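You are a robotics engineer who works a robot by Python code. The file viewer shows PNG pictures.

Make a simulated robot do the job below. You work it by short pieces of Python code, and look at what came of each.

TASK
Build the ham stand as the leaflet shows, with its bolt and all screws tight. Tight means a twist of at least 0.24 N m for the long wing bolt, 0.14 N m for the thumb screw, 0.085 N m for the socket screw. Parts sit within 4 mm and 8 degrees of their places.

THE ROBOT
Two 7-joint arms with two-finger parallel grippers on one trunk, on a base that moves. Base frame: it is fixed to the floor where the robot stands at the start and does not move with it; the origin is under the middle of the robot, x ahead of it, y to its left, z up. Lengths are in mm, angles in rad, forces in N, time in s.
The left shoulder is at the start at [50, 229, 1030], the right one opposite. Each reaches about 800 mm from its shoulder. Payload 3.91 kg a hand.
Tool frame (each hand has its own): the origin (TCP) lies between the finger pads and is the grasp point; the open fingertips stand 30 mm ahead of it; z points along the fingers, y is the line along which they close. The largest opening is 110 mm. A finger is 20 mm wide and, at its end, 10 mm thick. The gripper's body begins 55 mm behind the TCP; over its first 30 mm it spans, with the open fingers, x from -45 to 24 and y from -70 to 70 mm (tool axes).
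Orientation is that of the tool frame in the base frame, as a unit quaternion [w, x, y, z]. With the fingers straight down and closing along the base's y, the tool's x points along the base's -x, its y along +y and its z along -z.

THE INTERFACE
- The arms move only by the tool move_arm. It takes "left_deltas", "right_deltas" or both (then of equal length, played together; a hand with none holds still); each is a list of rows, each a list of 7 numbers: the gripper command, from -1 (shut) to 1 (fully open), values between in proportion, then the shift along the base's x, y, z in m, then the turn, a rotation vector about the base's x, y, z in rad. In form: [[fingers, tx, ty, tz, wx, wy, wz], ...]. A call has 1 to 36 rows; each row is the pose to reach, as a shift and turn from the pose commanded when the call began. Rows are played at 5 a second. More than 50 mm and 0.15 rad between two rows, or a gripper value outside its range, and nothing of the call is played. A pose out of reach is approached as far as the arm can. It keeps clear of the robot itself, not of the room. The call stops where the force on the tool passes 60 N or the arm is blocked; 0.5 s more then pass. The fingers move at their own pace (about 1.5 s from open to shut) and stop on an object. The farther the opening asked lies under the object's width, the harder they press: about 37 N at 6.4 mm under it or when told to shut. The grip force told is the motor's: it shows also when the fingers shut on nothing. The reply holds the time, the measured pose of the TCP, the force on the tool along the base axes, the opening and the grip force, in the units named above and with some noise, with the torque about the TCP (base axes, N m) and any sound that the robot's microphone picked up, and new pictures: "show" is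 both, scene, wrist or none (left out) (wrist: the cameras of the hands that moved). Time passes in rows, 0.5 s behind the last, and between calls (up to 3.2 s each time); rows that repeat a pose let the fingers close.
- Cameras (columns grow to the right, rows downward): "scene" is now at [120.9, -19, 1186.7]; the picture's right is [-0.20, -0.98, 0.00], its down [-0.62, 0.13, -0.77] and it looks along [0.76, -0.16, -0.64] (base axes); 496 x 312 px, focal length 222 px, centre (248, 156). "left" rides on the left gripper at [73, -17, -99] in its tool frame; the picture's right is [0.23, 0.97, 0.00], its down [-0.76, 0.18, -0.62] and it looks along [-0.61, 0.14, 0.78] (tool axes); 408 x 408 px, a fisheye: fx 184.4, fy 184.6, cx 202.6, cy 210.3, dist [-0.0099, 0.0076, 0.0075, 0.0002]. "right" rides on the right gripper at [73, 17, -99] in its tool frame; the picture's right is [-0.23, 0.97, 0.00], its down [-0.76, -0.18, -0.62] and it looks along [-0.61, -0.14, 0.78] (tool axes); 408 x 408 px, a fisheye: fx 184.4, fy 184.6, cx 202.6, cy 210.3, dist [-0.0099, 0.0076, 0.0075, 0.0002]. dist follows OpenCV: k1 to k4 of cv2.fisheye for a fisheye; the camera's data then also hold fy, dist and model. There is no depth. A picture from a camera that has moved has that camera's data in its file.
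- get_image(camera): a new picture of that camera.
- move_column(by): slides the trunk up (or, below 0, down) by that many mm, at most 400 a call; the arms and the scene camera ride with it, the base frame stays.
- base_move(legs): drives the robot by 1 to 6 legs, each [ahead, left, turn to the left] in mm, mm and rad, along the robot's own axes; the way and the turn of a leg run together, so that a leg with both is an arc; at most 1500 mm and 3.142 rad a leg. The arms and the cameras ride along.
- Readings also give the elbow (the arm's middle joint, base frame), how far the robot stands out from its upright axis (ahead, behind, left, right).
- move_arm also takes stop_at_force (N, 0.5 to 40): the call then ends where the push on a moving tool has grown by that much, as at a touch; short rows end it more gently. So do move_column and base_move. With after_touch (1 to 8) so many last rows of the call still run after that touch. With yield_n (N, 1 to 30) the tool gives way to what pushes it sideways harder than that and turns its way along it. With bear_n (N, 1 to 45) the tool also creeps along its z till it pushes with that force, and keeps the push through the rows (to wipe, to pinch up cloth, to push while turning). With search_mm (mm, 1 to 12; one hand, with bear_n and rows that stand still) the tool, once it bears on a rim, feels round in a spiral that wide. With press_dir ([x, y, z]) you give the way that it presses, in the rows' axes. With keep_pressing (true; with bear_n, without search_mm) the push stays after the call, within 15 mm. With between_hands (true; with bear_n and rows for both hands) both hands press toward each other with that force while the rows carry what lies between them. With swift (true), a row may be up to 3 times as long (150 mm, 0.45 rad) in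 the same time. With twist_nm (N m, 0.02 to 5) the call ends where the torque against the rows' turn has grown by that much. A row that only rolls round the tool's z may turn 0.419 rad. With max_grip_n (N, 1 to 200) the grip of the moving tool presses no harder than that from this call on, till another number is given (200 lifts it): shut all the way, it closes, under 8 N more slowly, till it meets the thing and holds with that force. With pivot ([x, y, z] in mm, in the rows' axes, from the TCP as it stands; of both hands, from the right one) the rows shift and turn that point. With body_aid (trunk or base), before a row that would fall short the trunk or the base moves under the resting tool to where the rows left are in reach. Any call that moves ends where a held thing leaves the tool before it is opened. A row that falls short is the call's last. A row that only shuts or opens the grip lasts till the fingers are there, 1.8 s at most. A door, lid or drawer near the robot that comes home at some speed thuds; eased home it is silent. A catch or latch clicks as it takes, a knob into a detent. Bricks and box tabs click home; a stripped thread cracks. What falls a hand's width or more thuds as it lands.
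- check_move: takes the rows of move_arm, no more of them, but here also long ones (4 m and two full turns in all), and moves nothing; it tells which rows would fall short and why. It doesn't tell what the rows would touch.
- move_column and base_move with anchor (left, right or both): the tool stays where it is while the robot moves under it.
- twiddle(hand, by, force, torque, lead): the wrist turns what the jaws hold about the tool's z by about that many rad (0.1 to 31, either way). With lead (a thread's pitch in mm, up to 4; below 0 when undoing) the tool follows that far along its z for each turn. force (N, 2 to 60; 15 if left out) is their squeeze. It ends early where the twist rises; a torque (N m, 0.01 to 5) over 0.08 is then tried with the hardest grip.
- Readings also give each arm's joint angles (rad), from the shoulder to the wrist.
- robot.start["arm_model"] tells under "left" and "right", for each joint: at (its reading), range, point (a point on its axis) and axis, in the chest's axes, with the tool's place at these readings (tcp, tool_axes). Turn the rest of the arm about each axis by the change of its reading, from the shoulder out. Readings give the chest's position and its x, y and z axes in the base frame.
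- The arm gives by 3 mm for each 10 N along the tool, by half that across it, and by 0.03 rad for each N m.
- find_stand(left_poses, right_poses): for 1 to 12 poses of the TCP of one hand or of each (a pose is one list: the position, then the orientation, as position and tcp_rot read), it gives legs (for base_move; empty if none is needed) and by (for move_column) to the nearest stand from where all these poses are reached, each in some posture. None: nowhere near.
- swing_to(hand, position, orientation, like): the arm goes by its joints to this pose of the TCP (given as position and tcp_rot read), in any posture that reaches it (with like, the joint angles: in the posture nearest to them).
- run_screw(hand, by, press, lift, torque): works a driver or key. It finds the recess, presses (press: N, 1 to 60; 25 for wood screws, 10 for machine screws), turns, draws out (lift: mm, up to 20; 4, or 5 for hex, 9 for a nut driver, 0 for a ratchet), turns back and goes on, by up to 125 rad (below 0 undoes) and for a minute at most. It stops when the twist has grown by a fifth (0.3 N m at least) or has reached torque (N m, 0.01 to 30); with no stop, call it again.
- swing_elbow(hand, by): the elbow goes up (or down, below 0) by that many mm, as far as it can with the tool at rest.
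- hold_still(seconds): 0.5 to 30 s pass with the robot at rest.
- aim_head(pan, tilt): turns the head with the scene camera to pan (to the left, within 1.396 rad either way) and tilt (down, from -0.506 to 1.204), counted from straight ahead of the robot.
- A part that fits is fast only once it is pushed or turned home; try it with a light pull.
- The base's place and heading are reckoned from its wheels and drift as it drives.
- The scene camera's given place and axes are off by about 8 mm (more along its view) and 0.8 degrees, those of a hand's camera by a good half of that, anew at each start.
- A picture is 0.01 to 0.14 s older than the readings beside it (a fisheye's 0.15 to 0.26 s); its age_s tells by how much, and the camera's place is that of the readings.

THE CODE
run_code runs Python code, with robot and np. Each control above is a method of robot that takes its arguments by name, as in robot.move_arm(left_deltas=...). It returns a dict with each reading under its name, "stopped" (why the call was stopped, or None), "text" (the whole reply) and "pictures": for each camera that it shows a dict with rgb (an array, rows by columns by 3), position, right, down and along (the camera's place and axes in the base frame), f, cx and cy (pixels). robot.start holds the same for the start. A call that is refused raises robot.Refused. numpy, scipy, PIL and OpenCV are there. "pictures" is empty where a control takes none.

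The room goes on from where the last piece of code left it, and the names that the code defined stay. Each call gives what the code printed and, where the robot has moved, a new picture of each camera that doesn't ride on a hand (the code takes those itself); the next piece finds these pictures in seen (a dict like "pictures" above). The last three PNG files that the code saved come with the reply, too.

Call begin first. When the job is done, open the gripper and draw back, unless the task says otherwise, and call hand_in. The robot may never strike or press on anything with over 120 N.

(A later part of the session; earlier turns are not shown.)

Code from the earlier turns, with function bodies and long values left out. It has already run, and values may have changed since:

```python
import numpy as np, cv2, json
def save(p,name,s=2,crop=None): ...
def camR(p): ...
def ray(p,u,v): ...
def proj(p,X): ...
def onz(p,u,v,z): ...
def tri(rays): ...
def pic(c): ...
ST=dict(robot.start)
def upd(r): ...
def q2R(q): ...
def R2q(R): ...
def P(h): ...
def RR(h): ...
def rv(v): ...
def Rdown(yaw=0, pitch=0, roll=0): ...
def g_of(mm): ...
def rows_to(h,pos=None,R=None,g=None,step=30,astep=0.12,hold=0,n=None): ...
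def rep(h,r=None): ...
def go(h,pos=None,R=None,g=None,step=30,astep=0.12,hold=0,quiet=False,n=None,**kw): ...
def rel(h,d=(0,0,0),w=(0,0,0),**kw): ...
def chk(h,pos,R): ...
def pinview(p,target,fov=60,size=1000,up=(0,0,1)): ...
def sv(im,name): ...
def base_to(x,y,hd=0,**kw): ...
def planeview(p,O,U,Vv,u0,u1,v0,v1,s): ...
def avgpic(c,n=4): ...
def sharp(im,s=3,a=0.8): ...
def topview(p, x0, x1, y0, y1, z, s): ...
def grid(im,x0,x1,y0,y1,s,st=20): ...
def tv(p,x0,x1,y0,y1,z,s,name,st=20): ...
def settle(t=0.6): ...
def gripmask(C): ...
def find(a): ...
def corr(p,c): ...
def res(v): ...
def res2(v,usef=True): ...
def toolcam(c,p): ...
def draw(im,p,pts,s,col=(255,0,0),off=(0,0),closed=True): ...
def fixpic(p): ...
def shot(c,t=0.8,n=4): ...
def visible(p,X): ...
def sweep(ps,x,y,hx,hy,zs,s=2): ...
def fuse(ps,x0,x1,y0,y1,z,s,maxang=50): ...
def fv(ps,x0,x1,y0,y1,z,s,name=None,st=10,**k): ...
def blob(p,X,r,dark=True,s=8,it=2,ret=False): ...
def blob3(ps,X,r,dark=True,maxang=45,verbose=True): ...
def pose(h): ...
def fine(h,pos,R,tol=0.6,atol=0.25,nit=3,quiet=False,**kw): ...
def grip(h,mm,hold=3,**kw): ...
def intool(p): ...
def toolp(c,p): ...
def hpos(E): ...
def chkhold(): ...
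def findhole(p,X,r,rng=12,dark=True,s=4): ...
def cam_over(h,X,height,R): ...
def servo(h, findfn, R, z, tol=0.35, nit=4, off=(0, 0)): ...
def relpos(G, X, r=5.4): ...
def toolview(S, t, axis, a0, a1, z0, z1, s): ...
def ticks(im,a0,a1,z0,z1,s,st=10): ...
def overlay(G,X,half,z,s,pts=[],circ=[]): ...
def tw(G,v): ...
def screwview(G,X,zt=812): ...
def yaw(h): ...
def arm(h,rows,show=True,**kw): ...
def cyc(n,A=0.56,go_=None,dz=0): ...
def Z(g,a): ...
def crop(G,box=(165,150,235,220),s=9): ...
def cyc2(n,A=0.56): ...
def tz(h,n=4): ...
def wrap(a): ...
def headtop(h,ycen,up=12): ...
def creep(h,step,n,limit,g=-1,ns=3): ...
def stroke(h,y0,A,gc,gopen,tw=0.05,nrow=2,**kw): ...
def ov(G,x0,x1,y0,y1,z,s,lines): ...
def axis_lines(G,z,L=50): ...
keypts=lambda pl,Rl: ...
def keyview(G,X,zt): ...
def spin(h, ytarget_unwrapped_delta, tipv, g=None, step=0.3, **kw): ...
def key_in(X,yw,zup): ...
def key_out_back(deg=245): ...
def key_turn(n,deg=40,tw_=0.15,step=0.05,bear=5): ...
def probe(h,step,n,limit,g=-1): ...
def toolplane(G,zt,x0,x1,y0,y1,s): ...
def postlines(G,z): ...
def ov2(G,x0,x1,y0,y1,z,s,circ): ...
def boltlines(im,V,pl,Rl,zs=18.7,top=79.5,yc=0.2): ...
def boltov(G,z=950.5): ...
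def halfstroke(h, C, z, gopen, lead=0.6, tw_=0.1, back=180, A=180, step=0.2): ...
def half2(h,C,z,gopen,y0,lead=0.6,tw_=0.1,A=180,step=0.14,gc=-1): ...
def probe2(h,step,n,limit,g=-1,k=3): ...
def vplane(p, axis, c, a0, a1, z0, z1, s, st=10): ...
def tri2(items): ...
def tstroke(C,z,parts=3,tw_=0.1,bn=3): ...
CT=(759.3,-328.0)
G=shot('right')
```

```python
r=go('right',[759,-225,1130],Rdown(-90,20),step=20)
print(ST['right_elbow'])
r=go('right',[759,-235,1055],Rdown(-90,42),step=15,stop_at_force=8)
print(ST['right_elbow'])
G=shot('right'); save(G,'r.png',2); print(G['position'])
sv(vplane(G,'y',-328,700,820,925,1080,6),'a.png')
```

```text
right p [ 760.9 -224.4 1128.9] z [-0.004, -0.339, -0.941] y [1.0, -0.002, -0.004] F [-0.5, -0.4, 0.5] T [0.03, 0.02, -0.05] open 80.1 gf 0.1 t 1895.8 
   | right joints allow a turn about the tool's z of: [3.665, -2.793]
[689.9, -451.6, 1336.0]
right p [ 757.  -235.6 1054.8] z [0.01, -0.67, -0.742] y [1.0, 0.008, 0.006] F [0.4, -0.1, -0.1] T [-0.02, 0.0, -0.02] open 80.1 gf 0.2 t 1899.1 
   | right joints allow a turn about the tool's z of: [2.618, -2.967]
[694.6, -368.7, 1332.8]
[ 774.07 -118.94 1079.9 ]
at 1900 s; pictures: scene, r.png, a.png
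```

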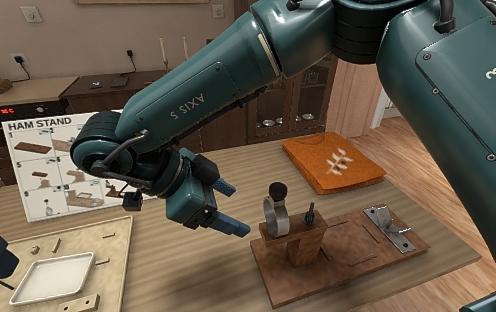

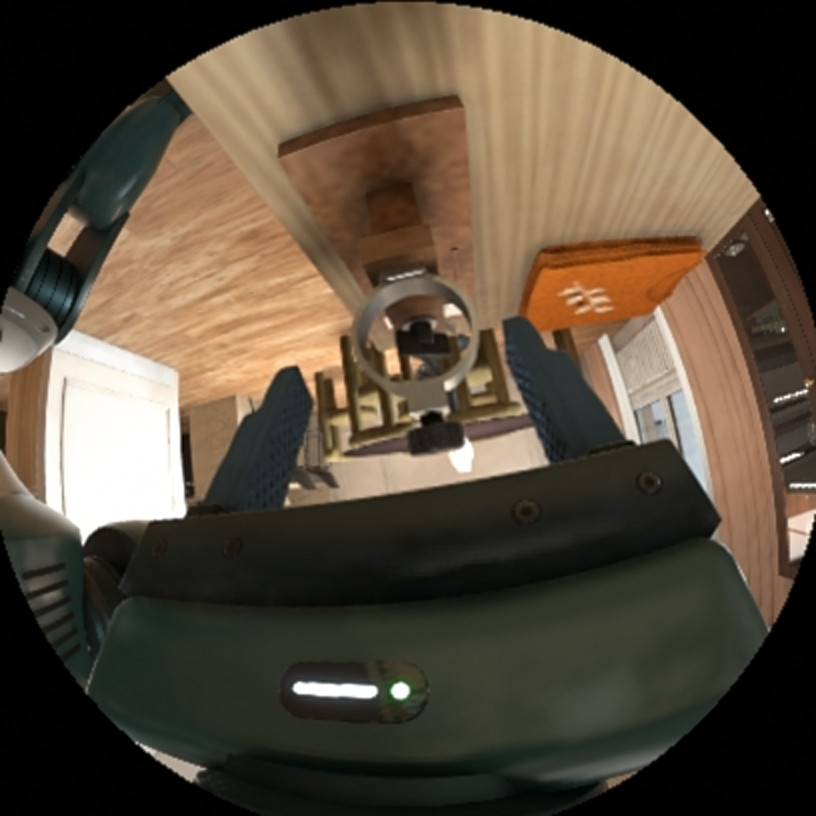

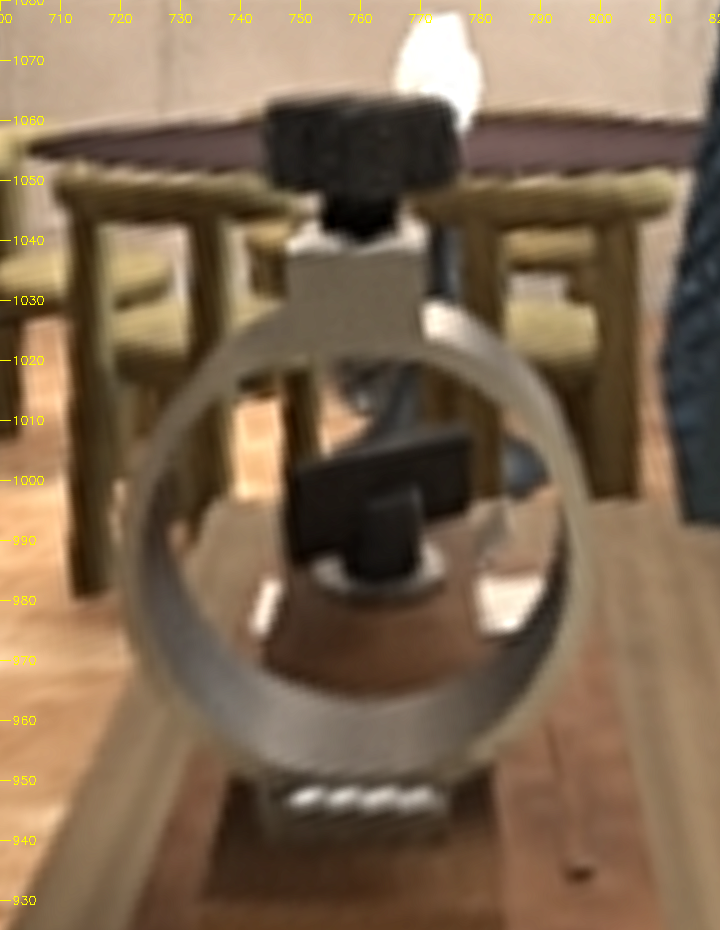

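```python
r=go('right',[759,-225,1140],Rdown(-90,10),step=20)
r=go('right',[760,-230,1150],Rdown(0),step=20)
r=base_to(385,240)
r=go('right',[900,172,1000],Rdown(0),g=1,step=25)
A=shot('right'); tv(A,780,990,60,290,802,4,'a.png',10)
r=go('right',[780,172,900],Rdown(0,25),step=20)
B=shot('right'); save(B,'r.png',2)
V=pinview(B,[888,172,795],fov=60,size=1000); sv(sharp(V['rgb'],3,0.6),'b.png')
```

```text
right p [ 759.9 -222.7 1140.8] z [-0.009, -0.169, -0.986] y [1.0, -0.005, -0.008] F [-0.8, 0.2, -0.4] T [-0.01, -0.01, 0.02] open 80.1 gf 0.1 t 1901.4 
   | right joints allow a turn about the tool's z of: [3.84, -2.793]
right p [ 759.8 -232.1 1150.4] z [0.002, 0.004, -1.0] y [-0.008, 1.0, 0.004] F [0.3, 0.0, 0.3] T [0.02, -0.01, -0.02] open 80.1 gf 0.1 t 1904.6 
   | right joints allow a turn about the tool's z of: [5.411, -1.222]
base [382.9, 251.4, -0.018] None
right p [ 898.9  170.7 1001.6] z [-0.0, 0.006, -1.0] y [-0.002, 1.0, 0.006] F [-0.9, -0.1, 0.2] T [0.02, -0.04, -0.03] open 110.1 gf 0.0 t 1910.9 
   | right joints allow a turn about the tool's z of: [5.236, -0.873]
right p [778.2 174.1 899.3] z [0.42, -0.006, -0.908] y [0.003, 1.0, -0.005] F [-0.5, -0.1, 0.1] T [-0.02, -0.03, 0.02] open 110.1 gf 0.0 t 1913.7 
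   | right joints allow a turn about the tool's z of: [5.061, -2.094]
at 1914 s; pictures: scene, a.png, r.png, b.png
```

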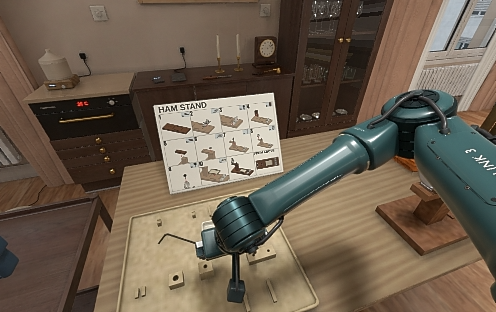

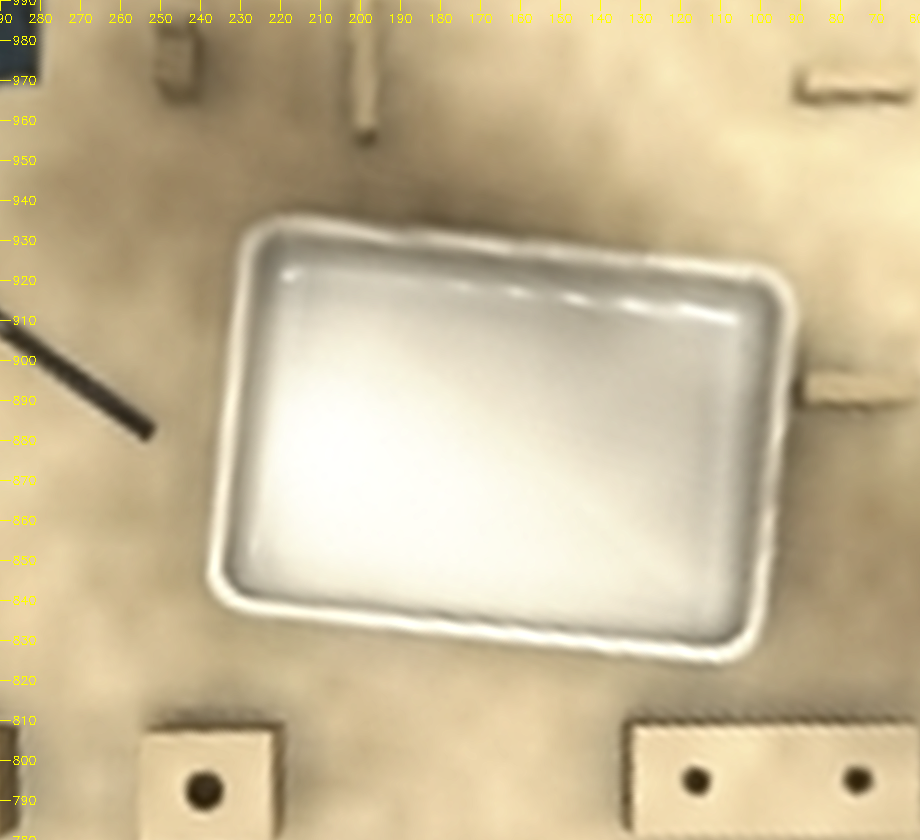

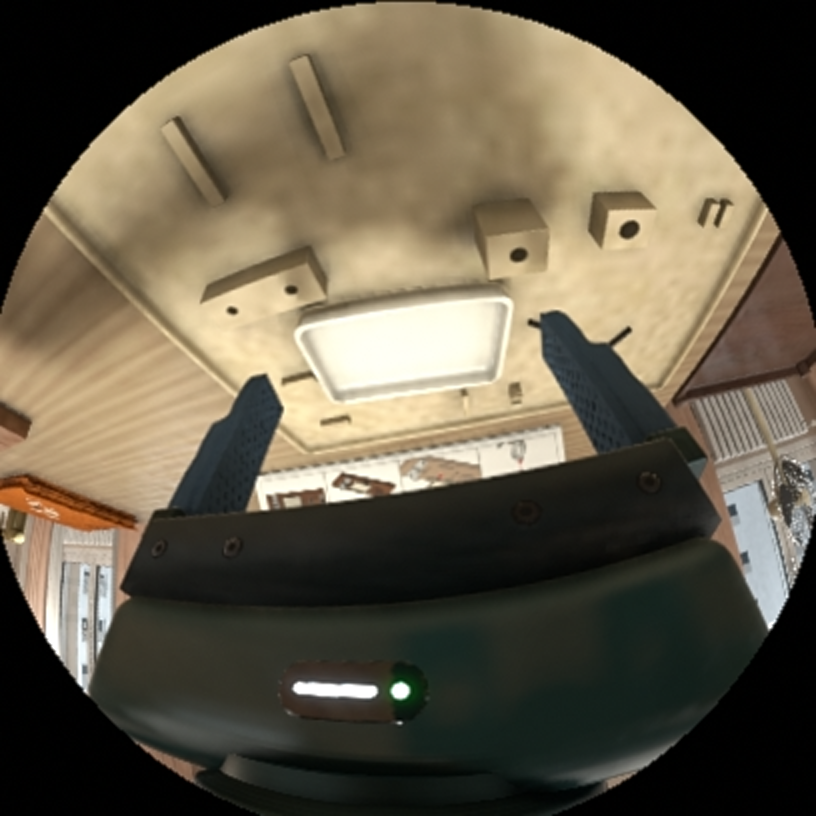

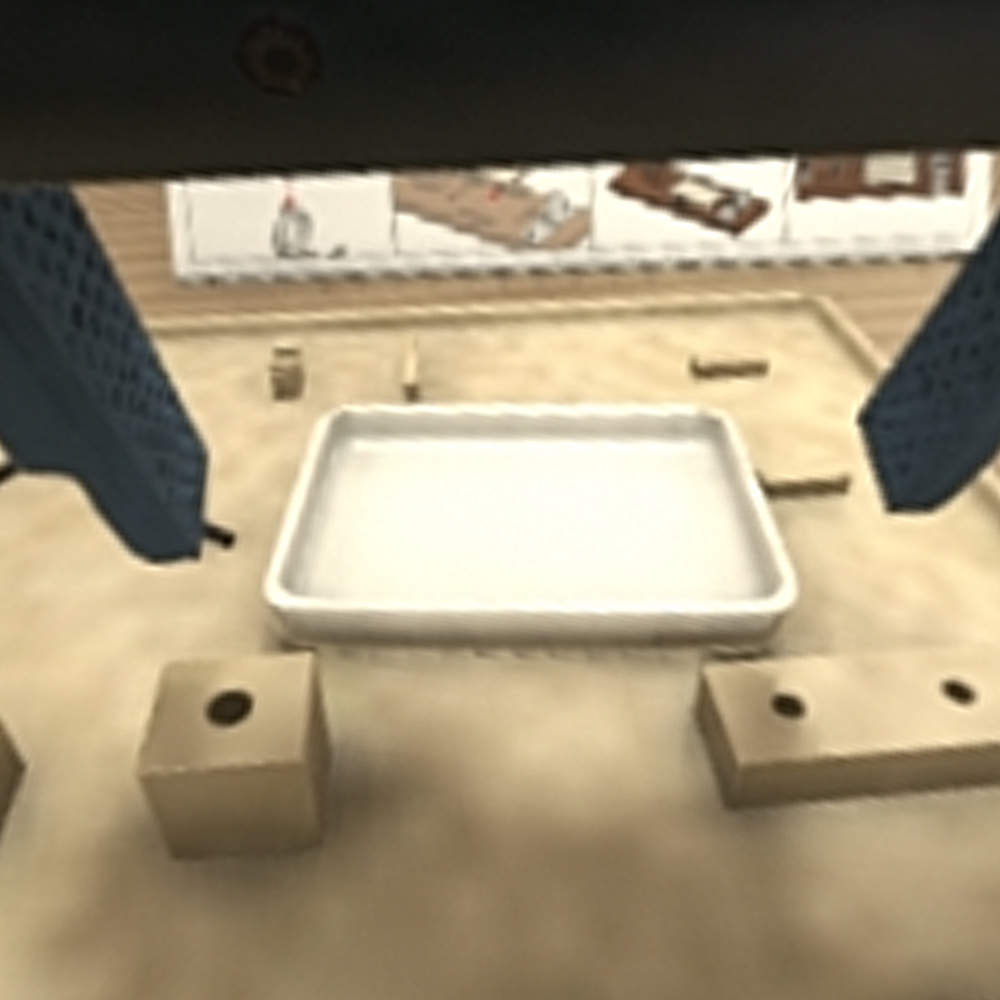

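```python
r=go('right',[850,150,980],Rdown(0,25),step=20)
print(chk('right',[1010,80,930],Rdown(0,20)))
r=go('right',[1010,80,940],Rdown(0,20),step=20,stop_at_force=8)
Lf=shot('right'); V=pinview(Lf,[1140,80,830],fov=75,size=1400); sv(sharp(V['rgb'],3,0.7),'b.png')
r=go('right',[880,165,960],Rdown(0),step=20)
r=go('right',[880.3,164.5,890],Rdown(-96),step=20)
r=fine('right',[880.3,164.5,870],Rdown(-96))
G=shot('right')
def rect(C,L,W,a):
    a=np.radians(a); u=np.array([-np.sin(a),np.cos(a),0]); v=np.array([np.cos(a),np.sin(a),0]); C=np.array(C,float)
    return [C+u*L/2*i+v*W/2*j for i,j in [(1,1),(1,-1),(-1,-1),(-1,1),(1,1)]]
sv(ov(G,810,950,80,250,802,6,[(rect([880.3,164.5,802],140,100,-6),(255,0,0))]),'a.png')
```

```text
right p [848.8 148.  979.5] z [0.42, -0.0, -0.908] y [0.002, 1.0, 0.0] F [-0.6, -0.1, 0.6] T [0.0, -0.02, 0.0] open 110.1 gf 0.0 t 1916.4 
   | right joints allow a turn about the tool's z of: [5.236, -1.396]
every row is in reach
None
right p [1011.6   81.2  939.3] z [0.348, 0.0, -0.937] y [0.0, 1.0, 0.0] F [-0.5, -0.5, -0.4] T [0.01, 0.02, -0.01] open 110.1 gf 0.1 t 1924.7 
   | right joints allow a turn about the tool's z of: [5.411, -0.698]
right p [879.1 164.3 961.8] z [-0.0, -0.004, -1.0] y [0.002, 1.0, -0.004] F [0.0, 0.9, -0.5] T [-0.02, -0.02, 0.01] open 110.1 gf 0.1 t 1927.6 
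   | right joints allow a turn about the tool's z of: [5.411, -0.873]
right p [879.1 162.8 890.8] z [0.004, -0.002, -1.0] y [0.995, -0.105, 0.004] F [0.3, 0.0, 0.2] T [-0.03, 0.01, 0.02] open 110.1 gf 0.2 t 1930.8 
   | right joints allow a turn about the tool's z of: [3.491, -2.443]
fine right [882.83 163.6  870.41] err [-2.53  0.9  -0.41] [ 0.14  0.22 -0.1 ] F [0.0, -0.04, 0.24] open 110.1
at 1936 s; pictures: scene, b.png, a.png
```

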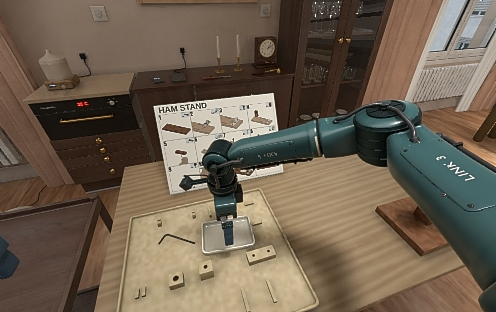

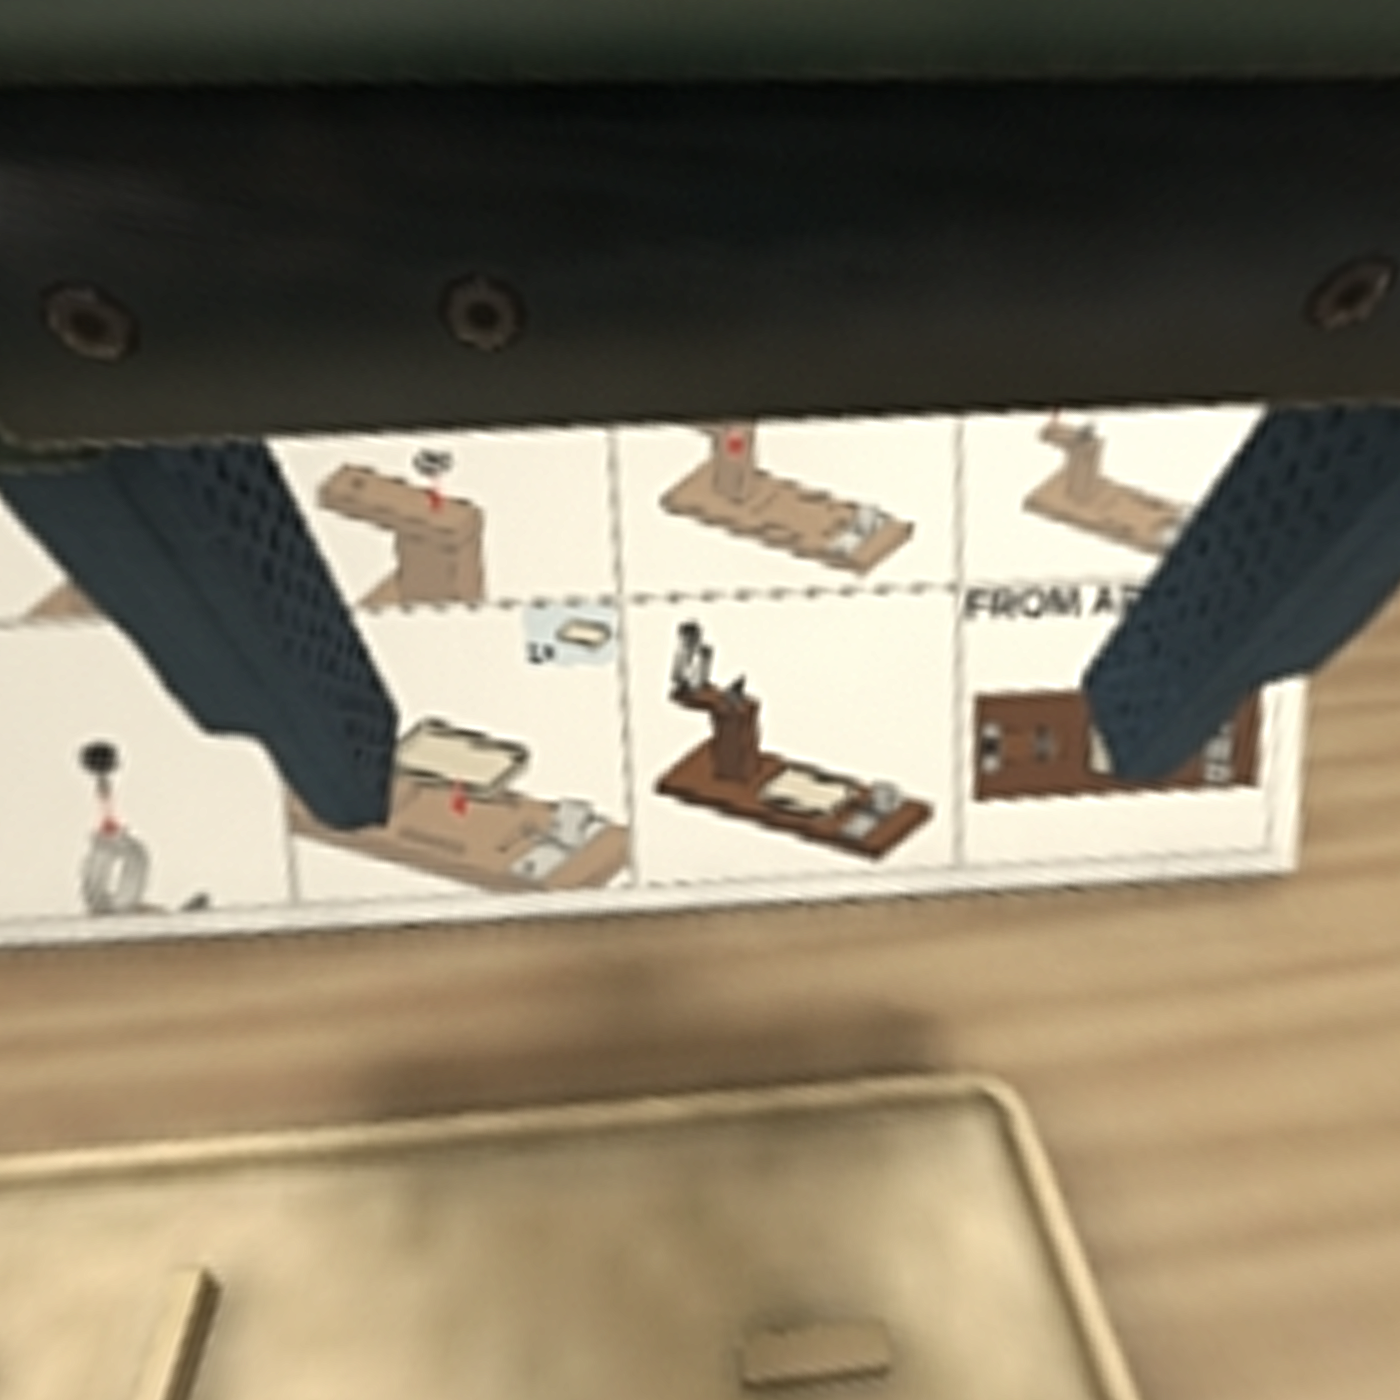

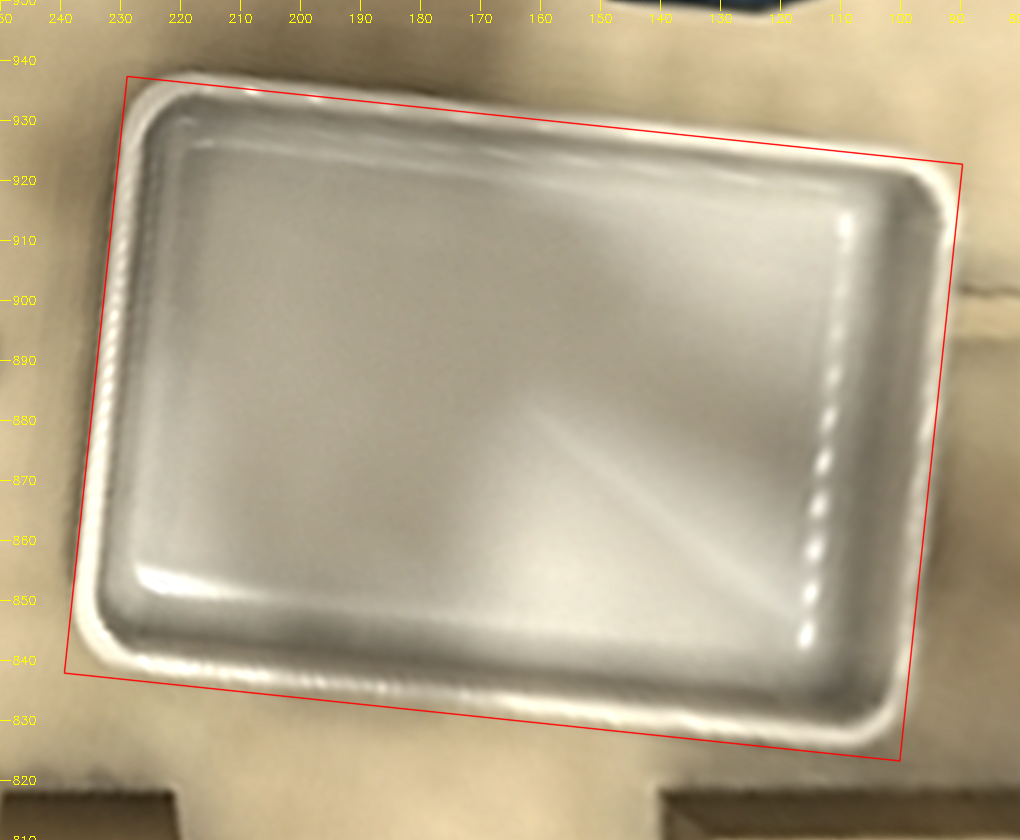

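```python
RT=Rdown(-96.1)
r=go('right',[881.5,164.2,842],RT,step=4,stop_at_force=4)
r=fine('right',[881.5,164.2,840],RT,tol=1.0,nit=2)
r=go('right',[881.5,164.2,822],RT,step=1.5,stop_at_force=3)
G=shot('right'); save(G,'r.png',2)
if not r['stopped']:
    r=grip('right',None)
    print(settle(0.8)['right_mean force'])
    PICK=P('right').copy()
    G=shot('right'); sv(ov(G,810,950,80,250,802,6,[(rect([PICK[0],PICK[1],802],140,100,yaw('right')+90),(255,0,0))]),'a.png')
    r=rel('right',(0,0,8),step=1.5,stop_at_force=8)
    print(settle(1.5)['right_mean force'])
    G2=shot('right'); p=P('right'); sv(ov(G2,810,950,80,250,802+p[2]-PICK[2],6,[(rect([p[0],p[1],802+p[2]-PICK[2]],140,100,yaw('right')+90),(255,0,0))]),'b.png')
```

```text
right p [879.2 164.5 841. ] z [0.003, -0.003, -1.0] y [0.994, -0.11, 0.003] F [0.1, -0.2, 0.1] T [0.01, 0.03, -0.01] open 110.1 gf 0.1 t 1938.4 
   | right joints allow a turn about the tool's z of: [3.491, -2.443]
fine right [881.5  164.03 840.2 ] err [ 0.    0.17 -0.2 ] [-0.23 -0.05 -0.1 ] F [0.11, -0.11, 0.18] open 110.1
right p [882.5 164.1 823.4] z [-0.004, -0.004, -1.0] y [0.995, -0.105, -0.004] F [-0.1, 0.6, 0.2] T [-0.01, 0.02, -0.02] open 110.1 gf 0.1 t 1944.4 
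   | right joints allow a turn about the tool's z of: [3.316, -2.443]
right p [882.4 163.9 823.5] z [-0.004, -0.004, -1.0] y [0.995, -0.105, -0.004] F [-0.8, 0.5, -0.6] T [0.08, -0.1, 0.08] open 99.4 gf 36.8 t 1946.6 
   | right joints allow a turn about the tool's z of: [3.316, -2.443]
[-0.25, -0.2, -0.08]
right p [881.9 164.2 832.2] z [-0.004, -0.004, -1.0] y [0.994, -0.107, -0.004] F [1.3, -1.5, -2.2] T [0.0, 0.01, 0.01] open 99.4 gf 36.9 t 1949.9 
   | right joints allow a turn about the tool's z of: [3.491, -2.443]
[0.07, -0.01, -2.04]
at 1952 s; pictures: scene, r.png, a.png, b.png
```

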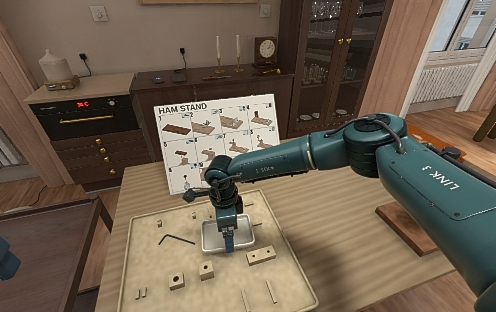

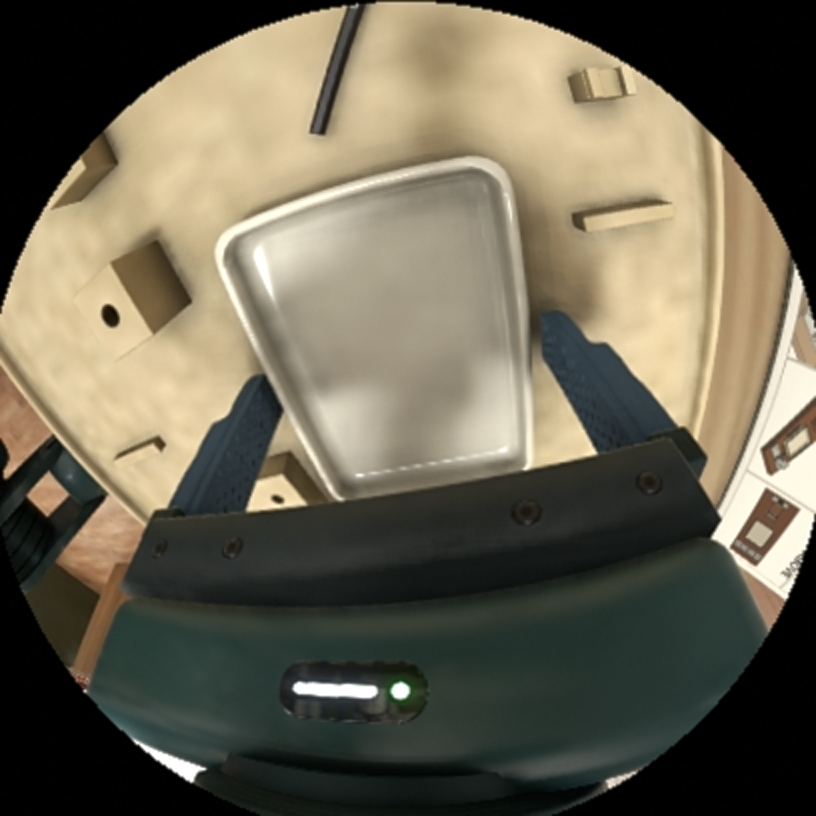

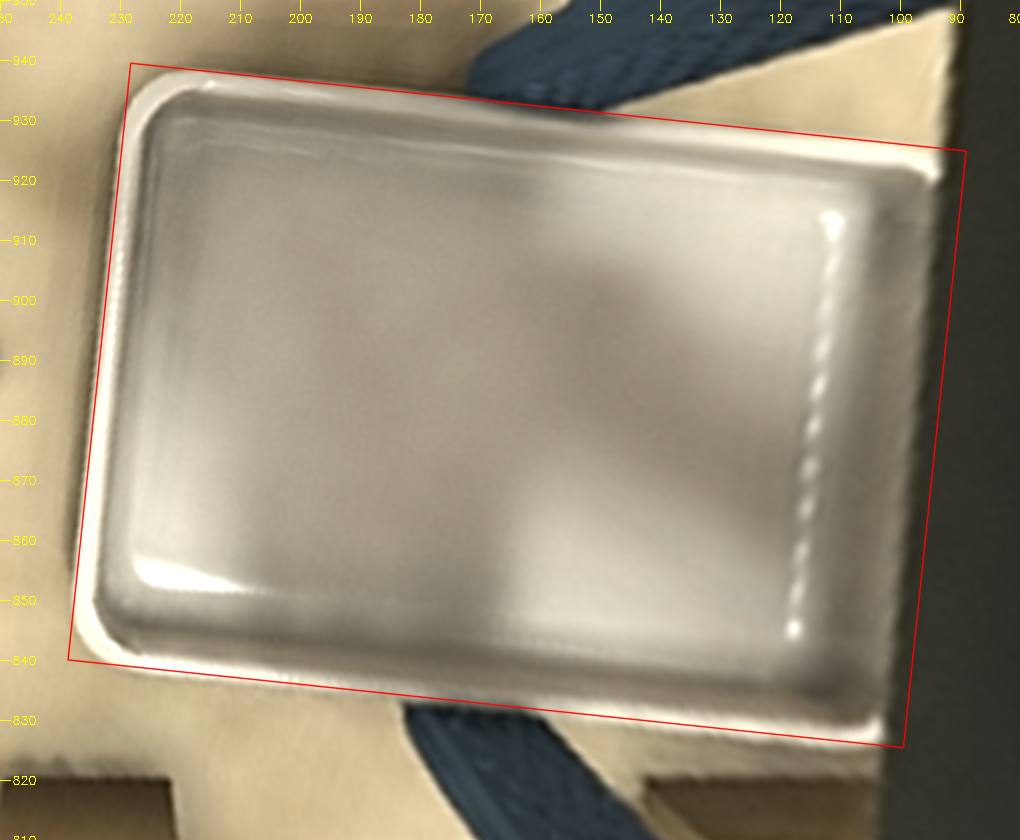

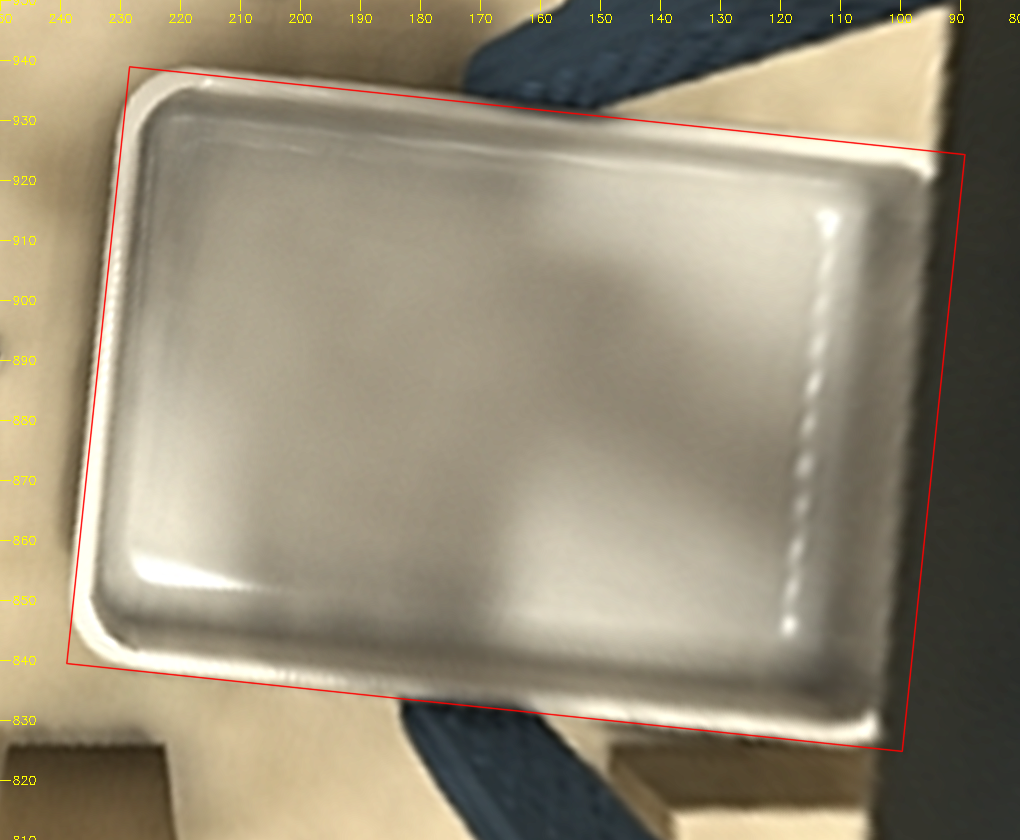

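```python
def cmp(Ga,Gb,name):
    a=toolplane(Ga,21.5,-90,90,-70,70,4); b=toolplane(Gb,21.5,-90,90,-70,70,4); sv(np.hstack([a,b]),name)
settle(8); G3=shot('right'); cmp(G2,G3,'a.png'); print(ST['right_opening'])
r=go('right',[870,150,900],RT,step=8)
r=spin('right',-173,[0,0,0],step=0.12)
G4=shot('right'); cmp(G2,G4,'b.png')
```

```text
99.4
right p [870.5 150.2 899. ] z [0.001, -0.001, -1.0] y [0.994, -0.11, 0.001] F [-0.4, -0.6, -2.2] T [0.01, 0.01, 0.01] open 99.4 gf 36.9 t 1963.4 
   | right joints allow a turn about the tool's z of: [3.316, -2.618]
right p [869.7 150.6 900. ] z [-0.001, 0.001, -1.0] y [-1.0, -0.01, 0.001] F [0.1, -0.5, -2.3] T [0.0, 0.03, 0.0] open 99.4 gf 36.3 t 1969.0 
   | right joints allow a turn about the tool's z of: [0.349, -5.585]
   yaw 90.6
at 1970 s; pictures: scene, a.png, b.png
```

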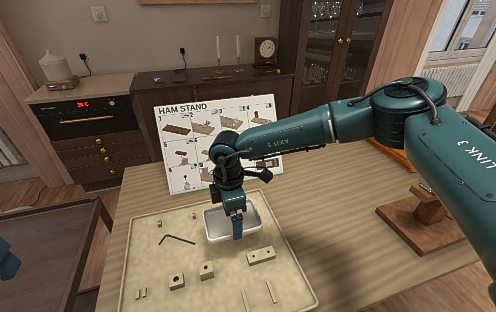

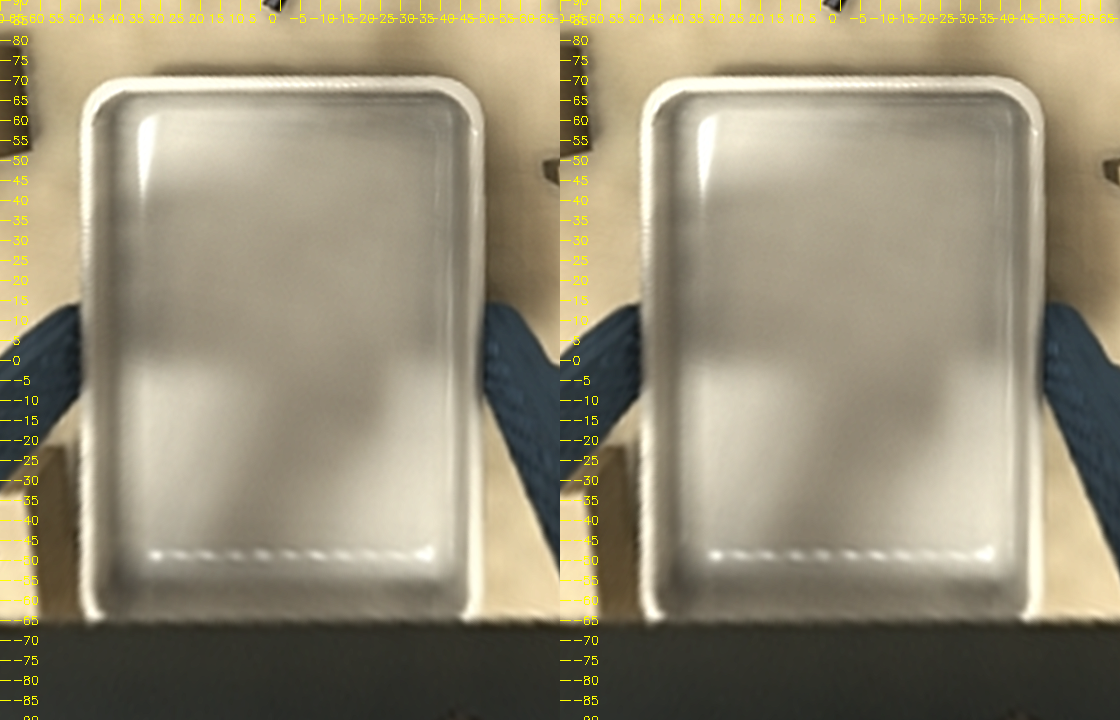

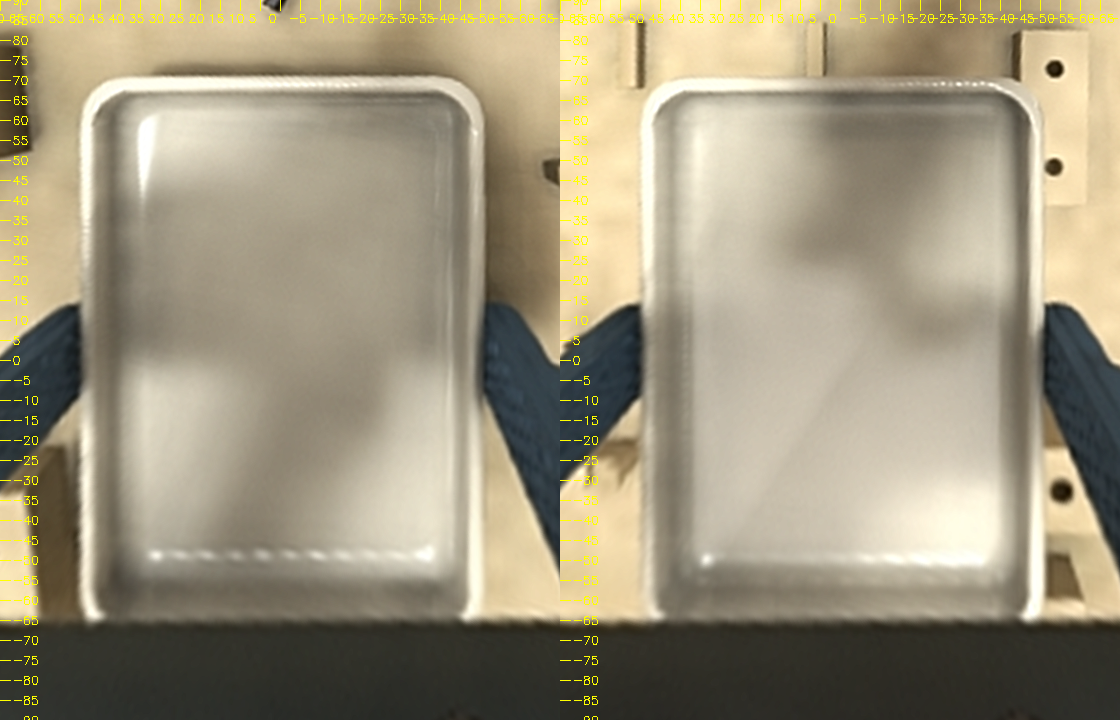

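```python
bx,by,bh=ST['robot x, y, heading']
RT=Rdown(91)
print(chk('right',[775,by-140,1150],RT))
r=go('right',[790,by-130,1050],RT,step=15)
r=go('right',[775,by-140,1150],RT,step=15)
r=base_to(385,-400)
rep('right')
r=upd(robot.aim_head(pan=-0.2,tilt=0.75))
G=shot('right'); save(G,'r.png',2)
tv(G,660,880,-760,-400,810,3,'a.png',20)
```

```text
every row is in reach
None
right p [ 790.9  120.7 1050. ] z [-0.001, -0.001, -1.0] y [-1.0, -0.014, 0.001] F [-0.4, 0.0, -1.3] T [0.01, 0.02, -0.02] open 99.4 gf 37.1 t 1972.6 
   | right joints allow a turn about the tool's z of: [0.524, -5.76]
right p [ 776.7  110.7 1149.6] z [-0.001, -0.001, -1.0] y [-1.0, -0.014, 0.001] F [0.5, 0.4, -1.2] T [0.02, -0.01, -0.02] open 99.4 gf 36.5 t 1974.5 
   | right joints allow a turn about the tool's z of: [0.349, -5.76]
base [394.0, -398.2, -0.001] None
right p [ 786.9 -532.9 1150.1] z [-0.001, 0.001, -1.0] y [-1.0, -0.028, 0.001] F [0.4, -0.3, -2.9] T [-0.02, 0.02, 0.04] open 99.4 gf 36.8 t 1980.7
at 1983 s; pictures: scene, r.png, a.png
```

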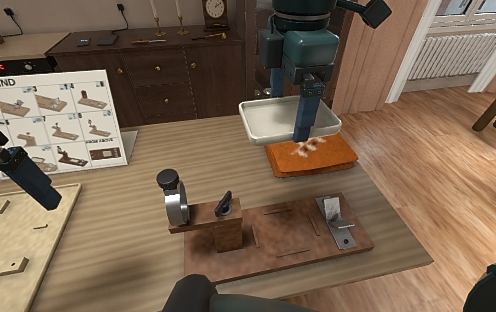

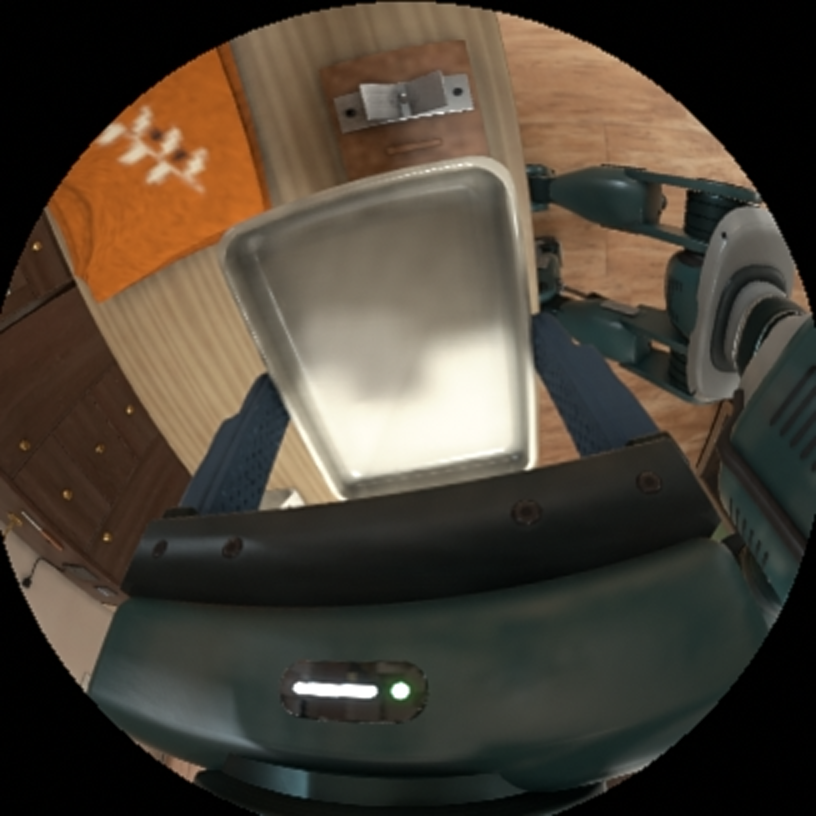

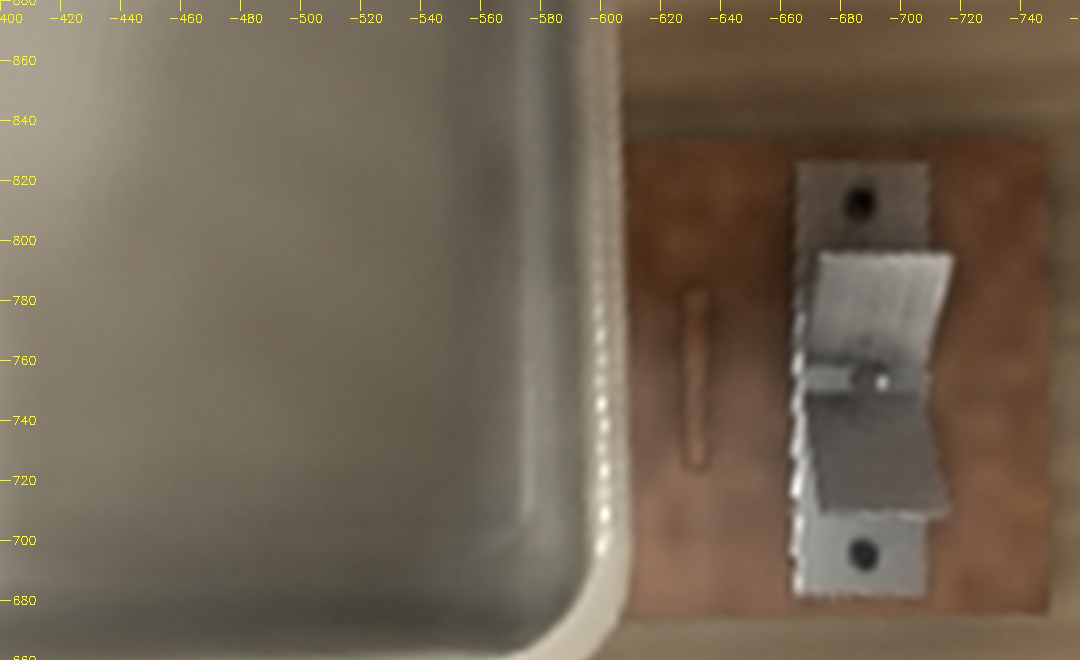

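```python
RT=Rdown(90.4)
r=go('right',[880,-565,1050],RT,step=15)
r=go('right',[890,-560,950],RT,step=15,stop_at_force=8)
G=shot('right'); save(G,'r.png',2)
sv(ov(G,665,845,-720,-440,810.5,5,[(rect([753.7,-556.5,810.5],143,104,0.4),(255,0,0))]),'a.png')
```

```text
right p [ 879.9 -565.7 1049.1] z [0.004, -0.001, -1.0] y [-1.0, -0.008, -0.004] F [0.2, 0.2, -1.8] T [0.02, 0.03, 0.02] open 99.4 gf 37.4 t 1985.1 
   | right joints allow a turn about the tool's z of: [0.524, -5.411]
right p [ 891.4 -559.6  949.4] z [0.0, -0.003, -1.0] y [-1.0, -0.008, 0.0] F [0.4, -0.3, -1.4] T [-0.03, 0.0, -0.02] open 99.4 gf 36.6 t 1989.4 
   | right joints allow a turn about the tool's z of: [0.524, -5.411]
at 1990 s; pictures: scene, r.png, a.png
```

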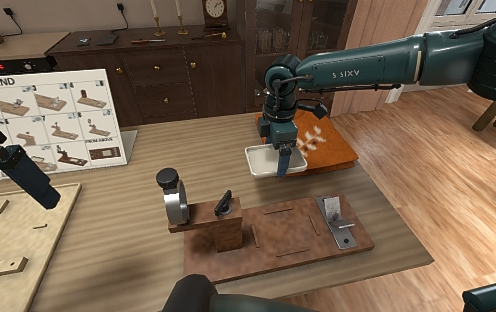

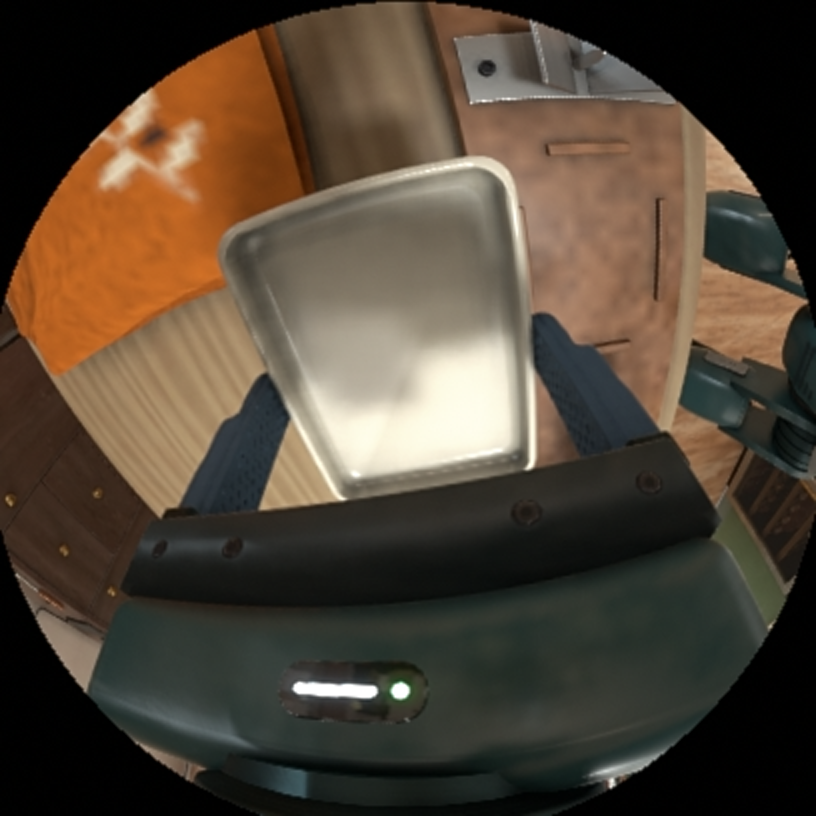

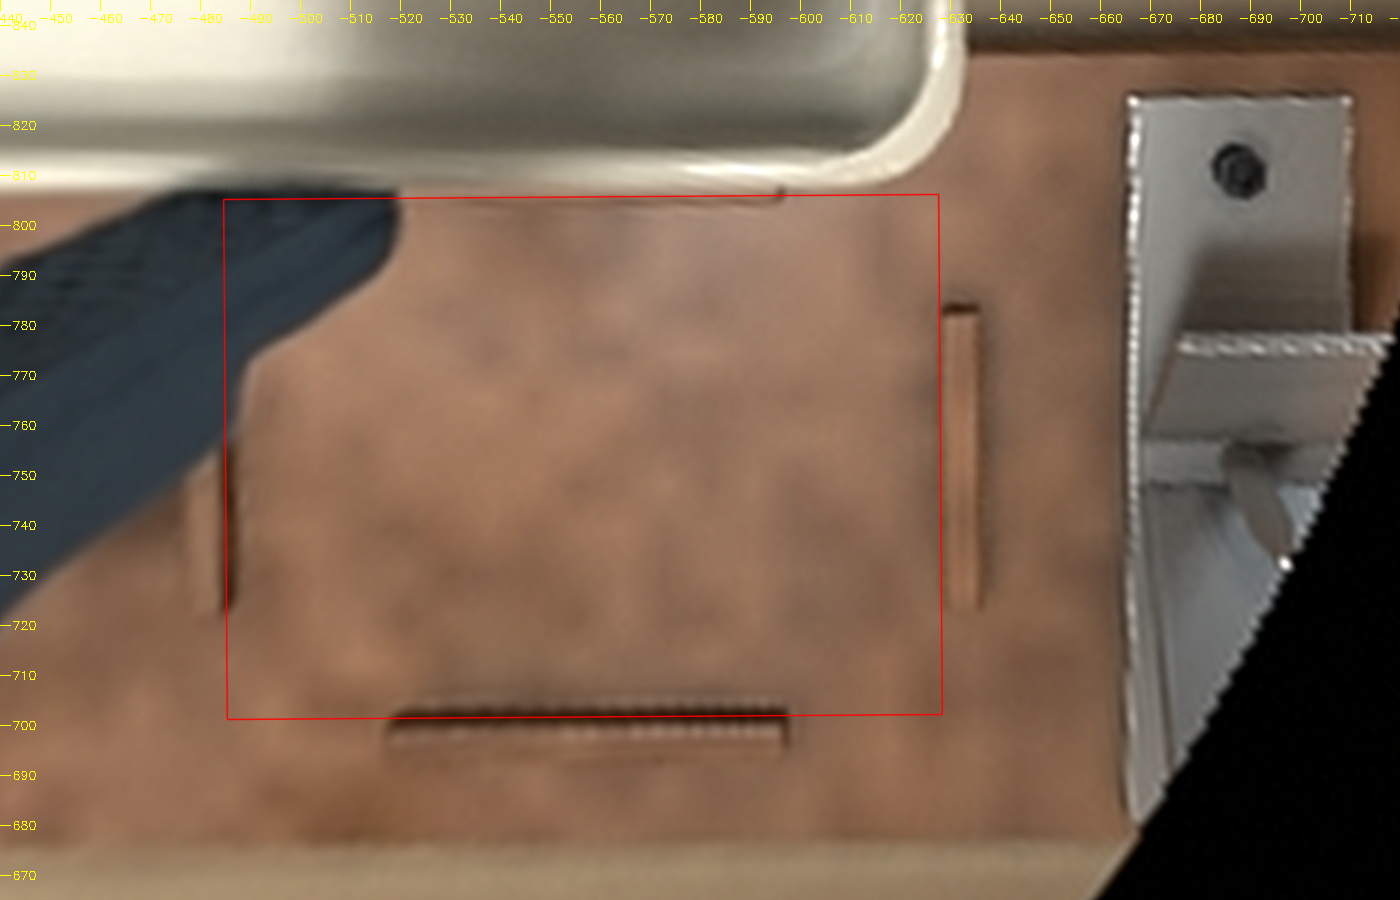

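```python
RT=Rdown(90.5)
r=go('right',[753.3,-557,940],RT,step=10,stop_at_force=5)
r=go('right',[753.3,-556,865],RT,step=6,stop_at_force=4)
r=fine('right',[753.3,-556,857],RT)
G=shot('right'); save(G,'r.png',2)
sv(ov(G,665,845,-720,-520,810.5,6,[(rect([752.7,-556.7,810.5],144,104,0.5),(255,0,0))]),'a.png')
```

```text
right p [ 751.7 -556.7  942.6] z [-0.001, -0.001, -1.0] y [-1.0, -0.006, 0.001] F [0.7, -0.6, -1.9] T [0.03, 0.01, -0.01] open 99.4 gf 36.9 t 1996.1 
   | right joints allow a turn about the tool's z of: [0.0, -5.76]
right p [ 755.  -556.4  862.7] z [-0.001, -0.001, -1.0] y [-1.0, -0.006, 0.001] F [-0.2, -1.2, -2.1] T [-0.02, -0.03, 0.01] open 99.4 gf 36.7 t 1999.6 
   | right joints allow a turn about the tool's z of: [0.0, -5.934]
fine right [ 752.4  -556.07  856.6 ] err [0.9  0.07 0.4 ] [ 0.04 -0.23  0.2 ] F [0.03, 0.12, -1.66] open 99.4
at 2005 s; pictures: scene, r.png, a.png
```

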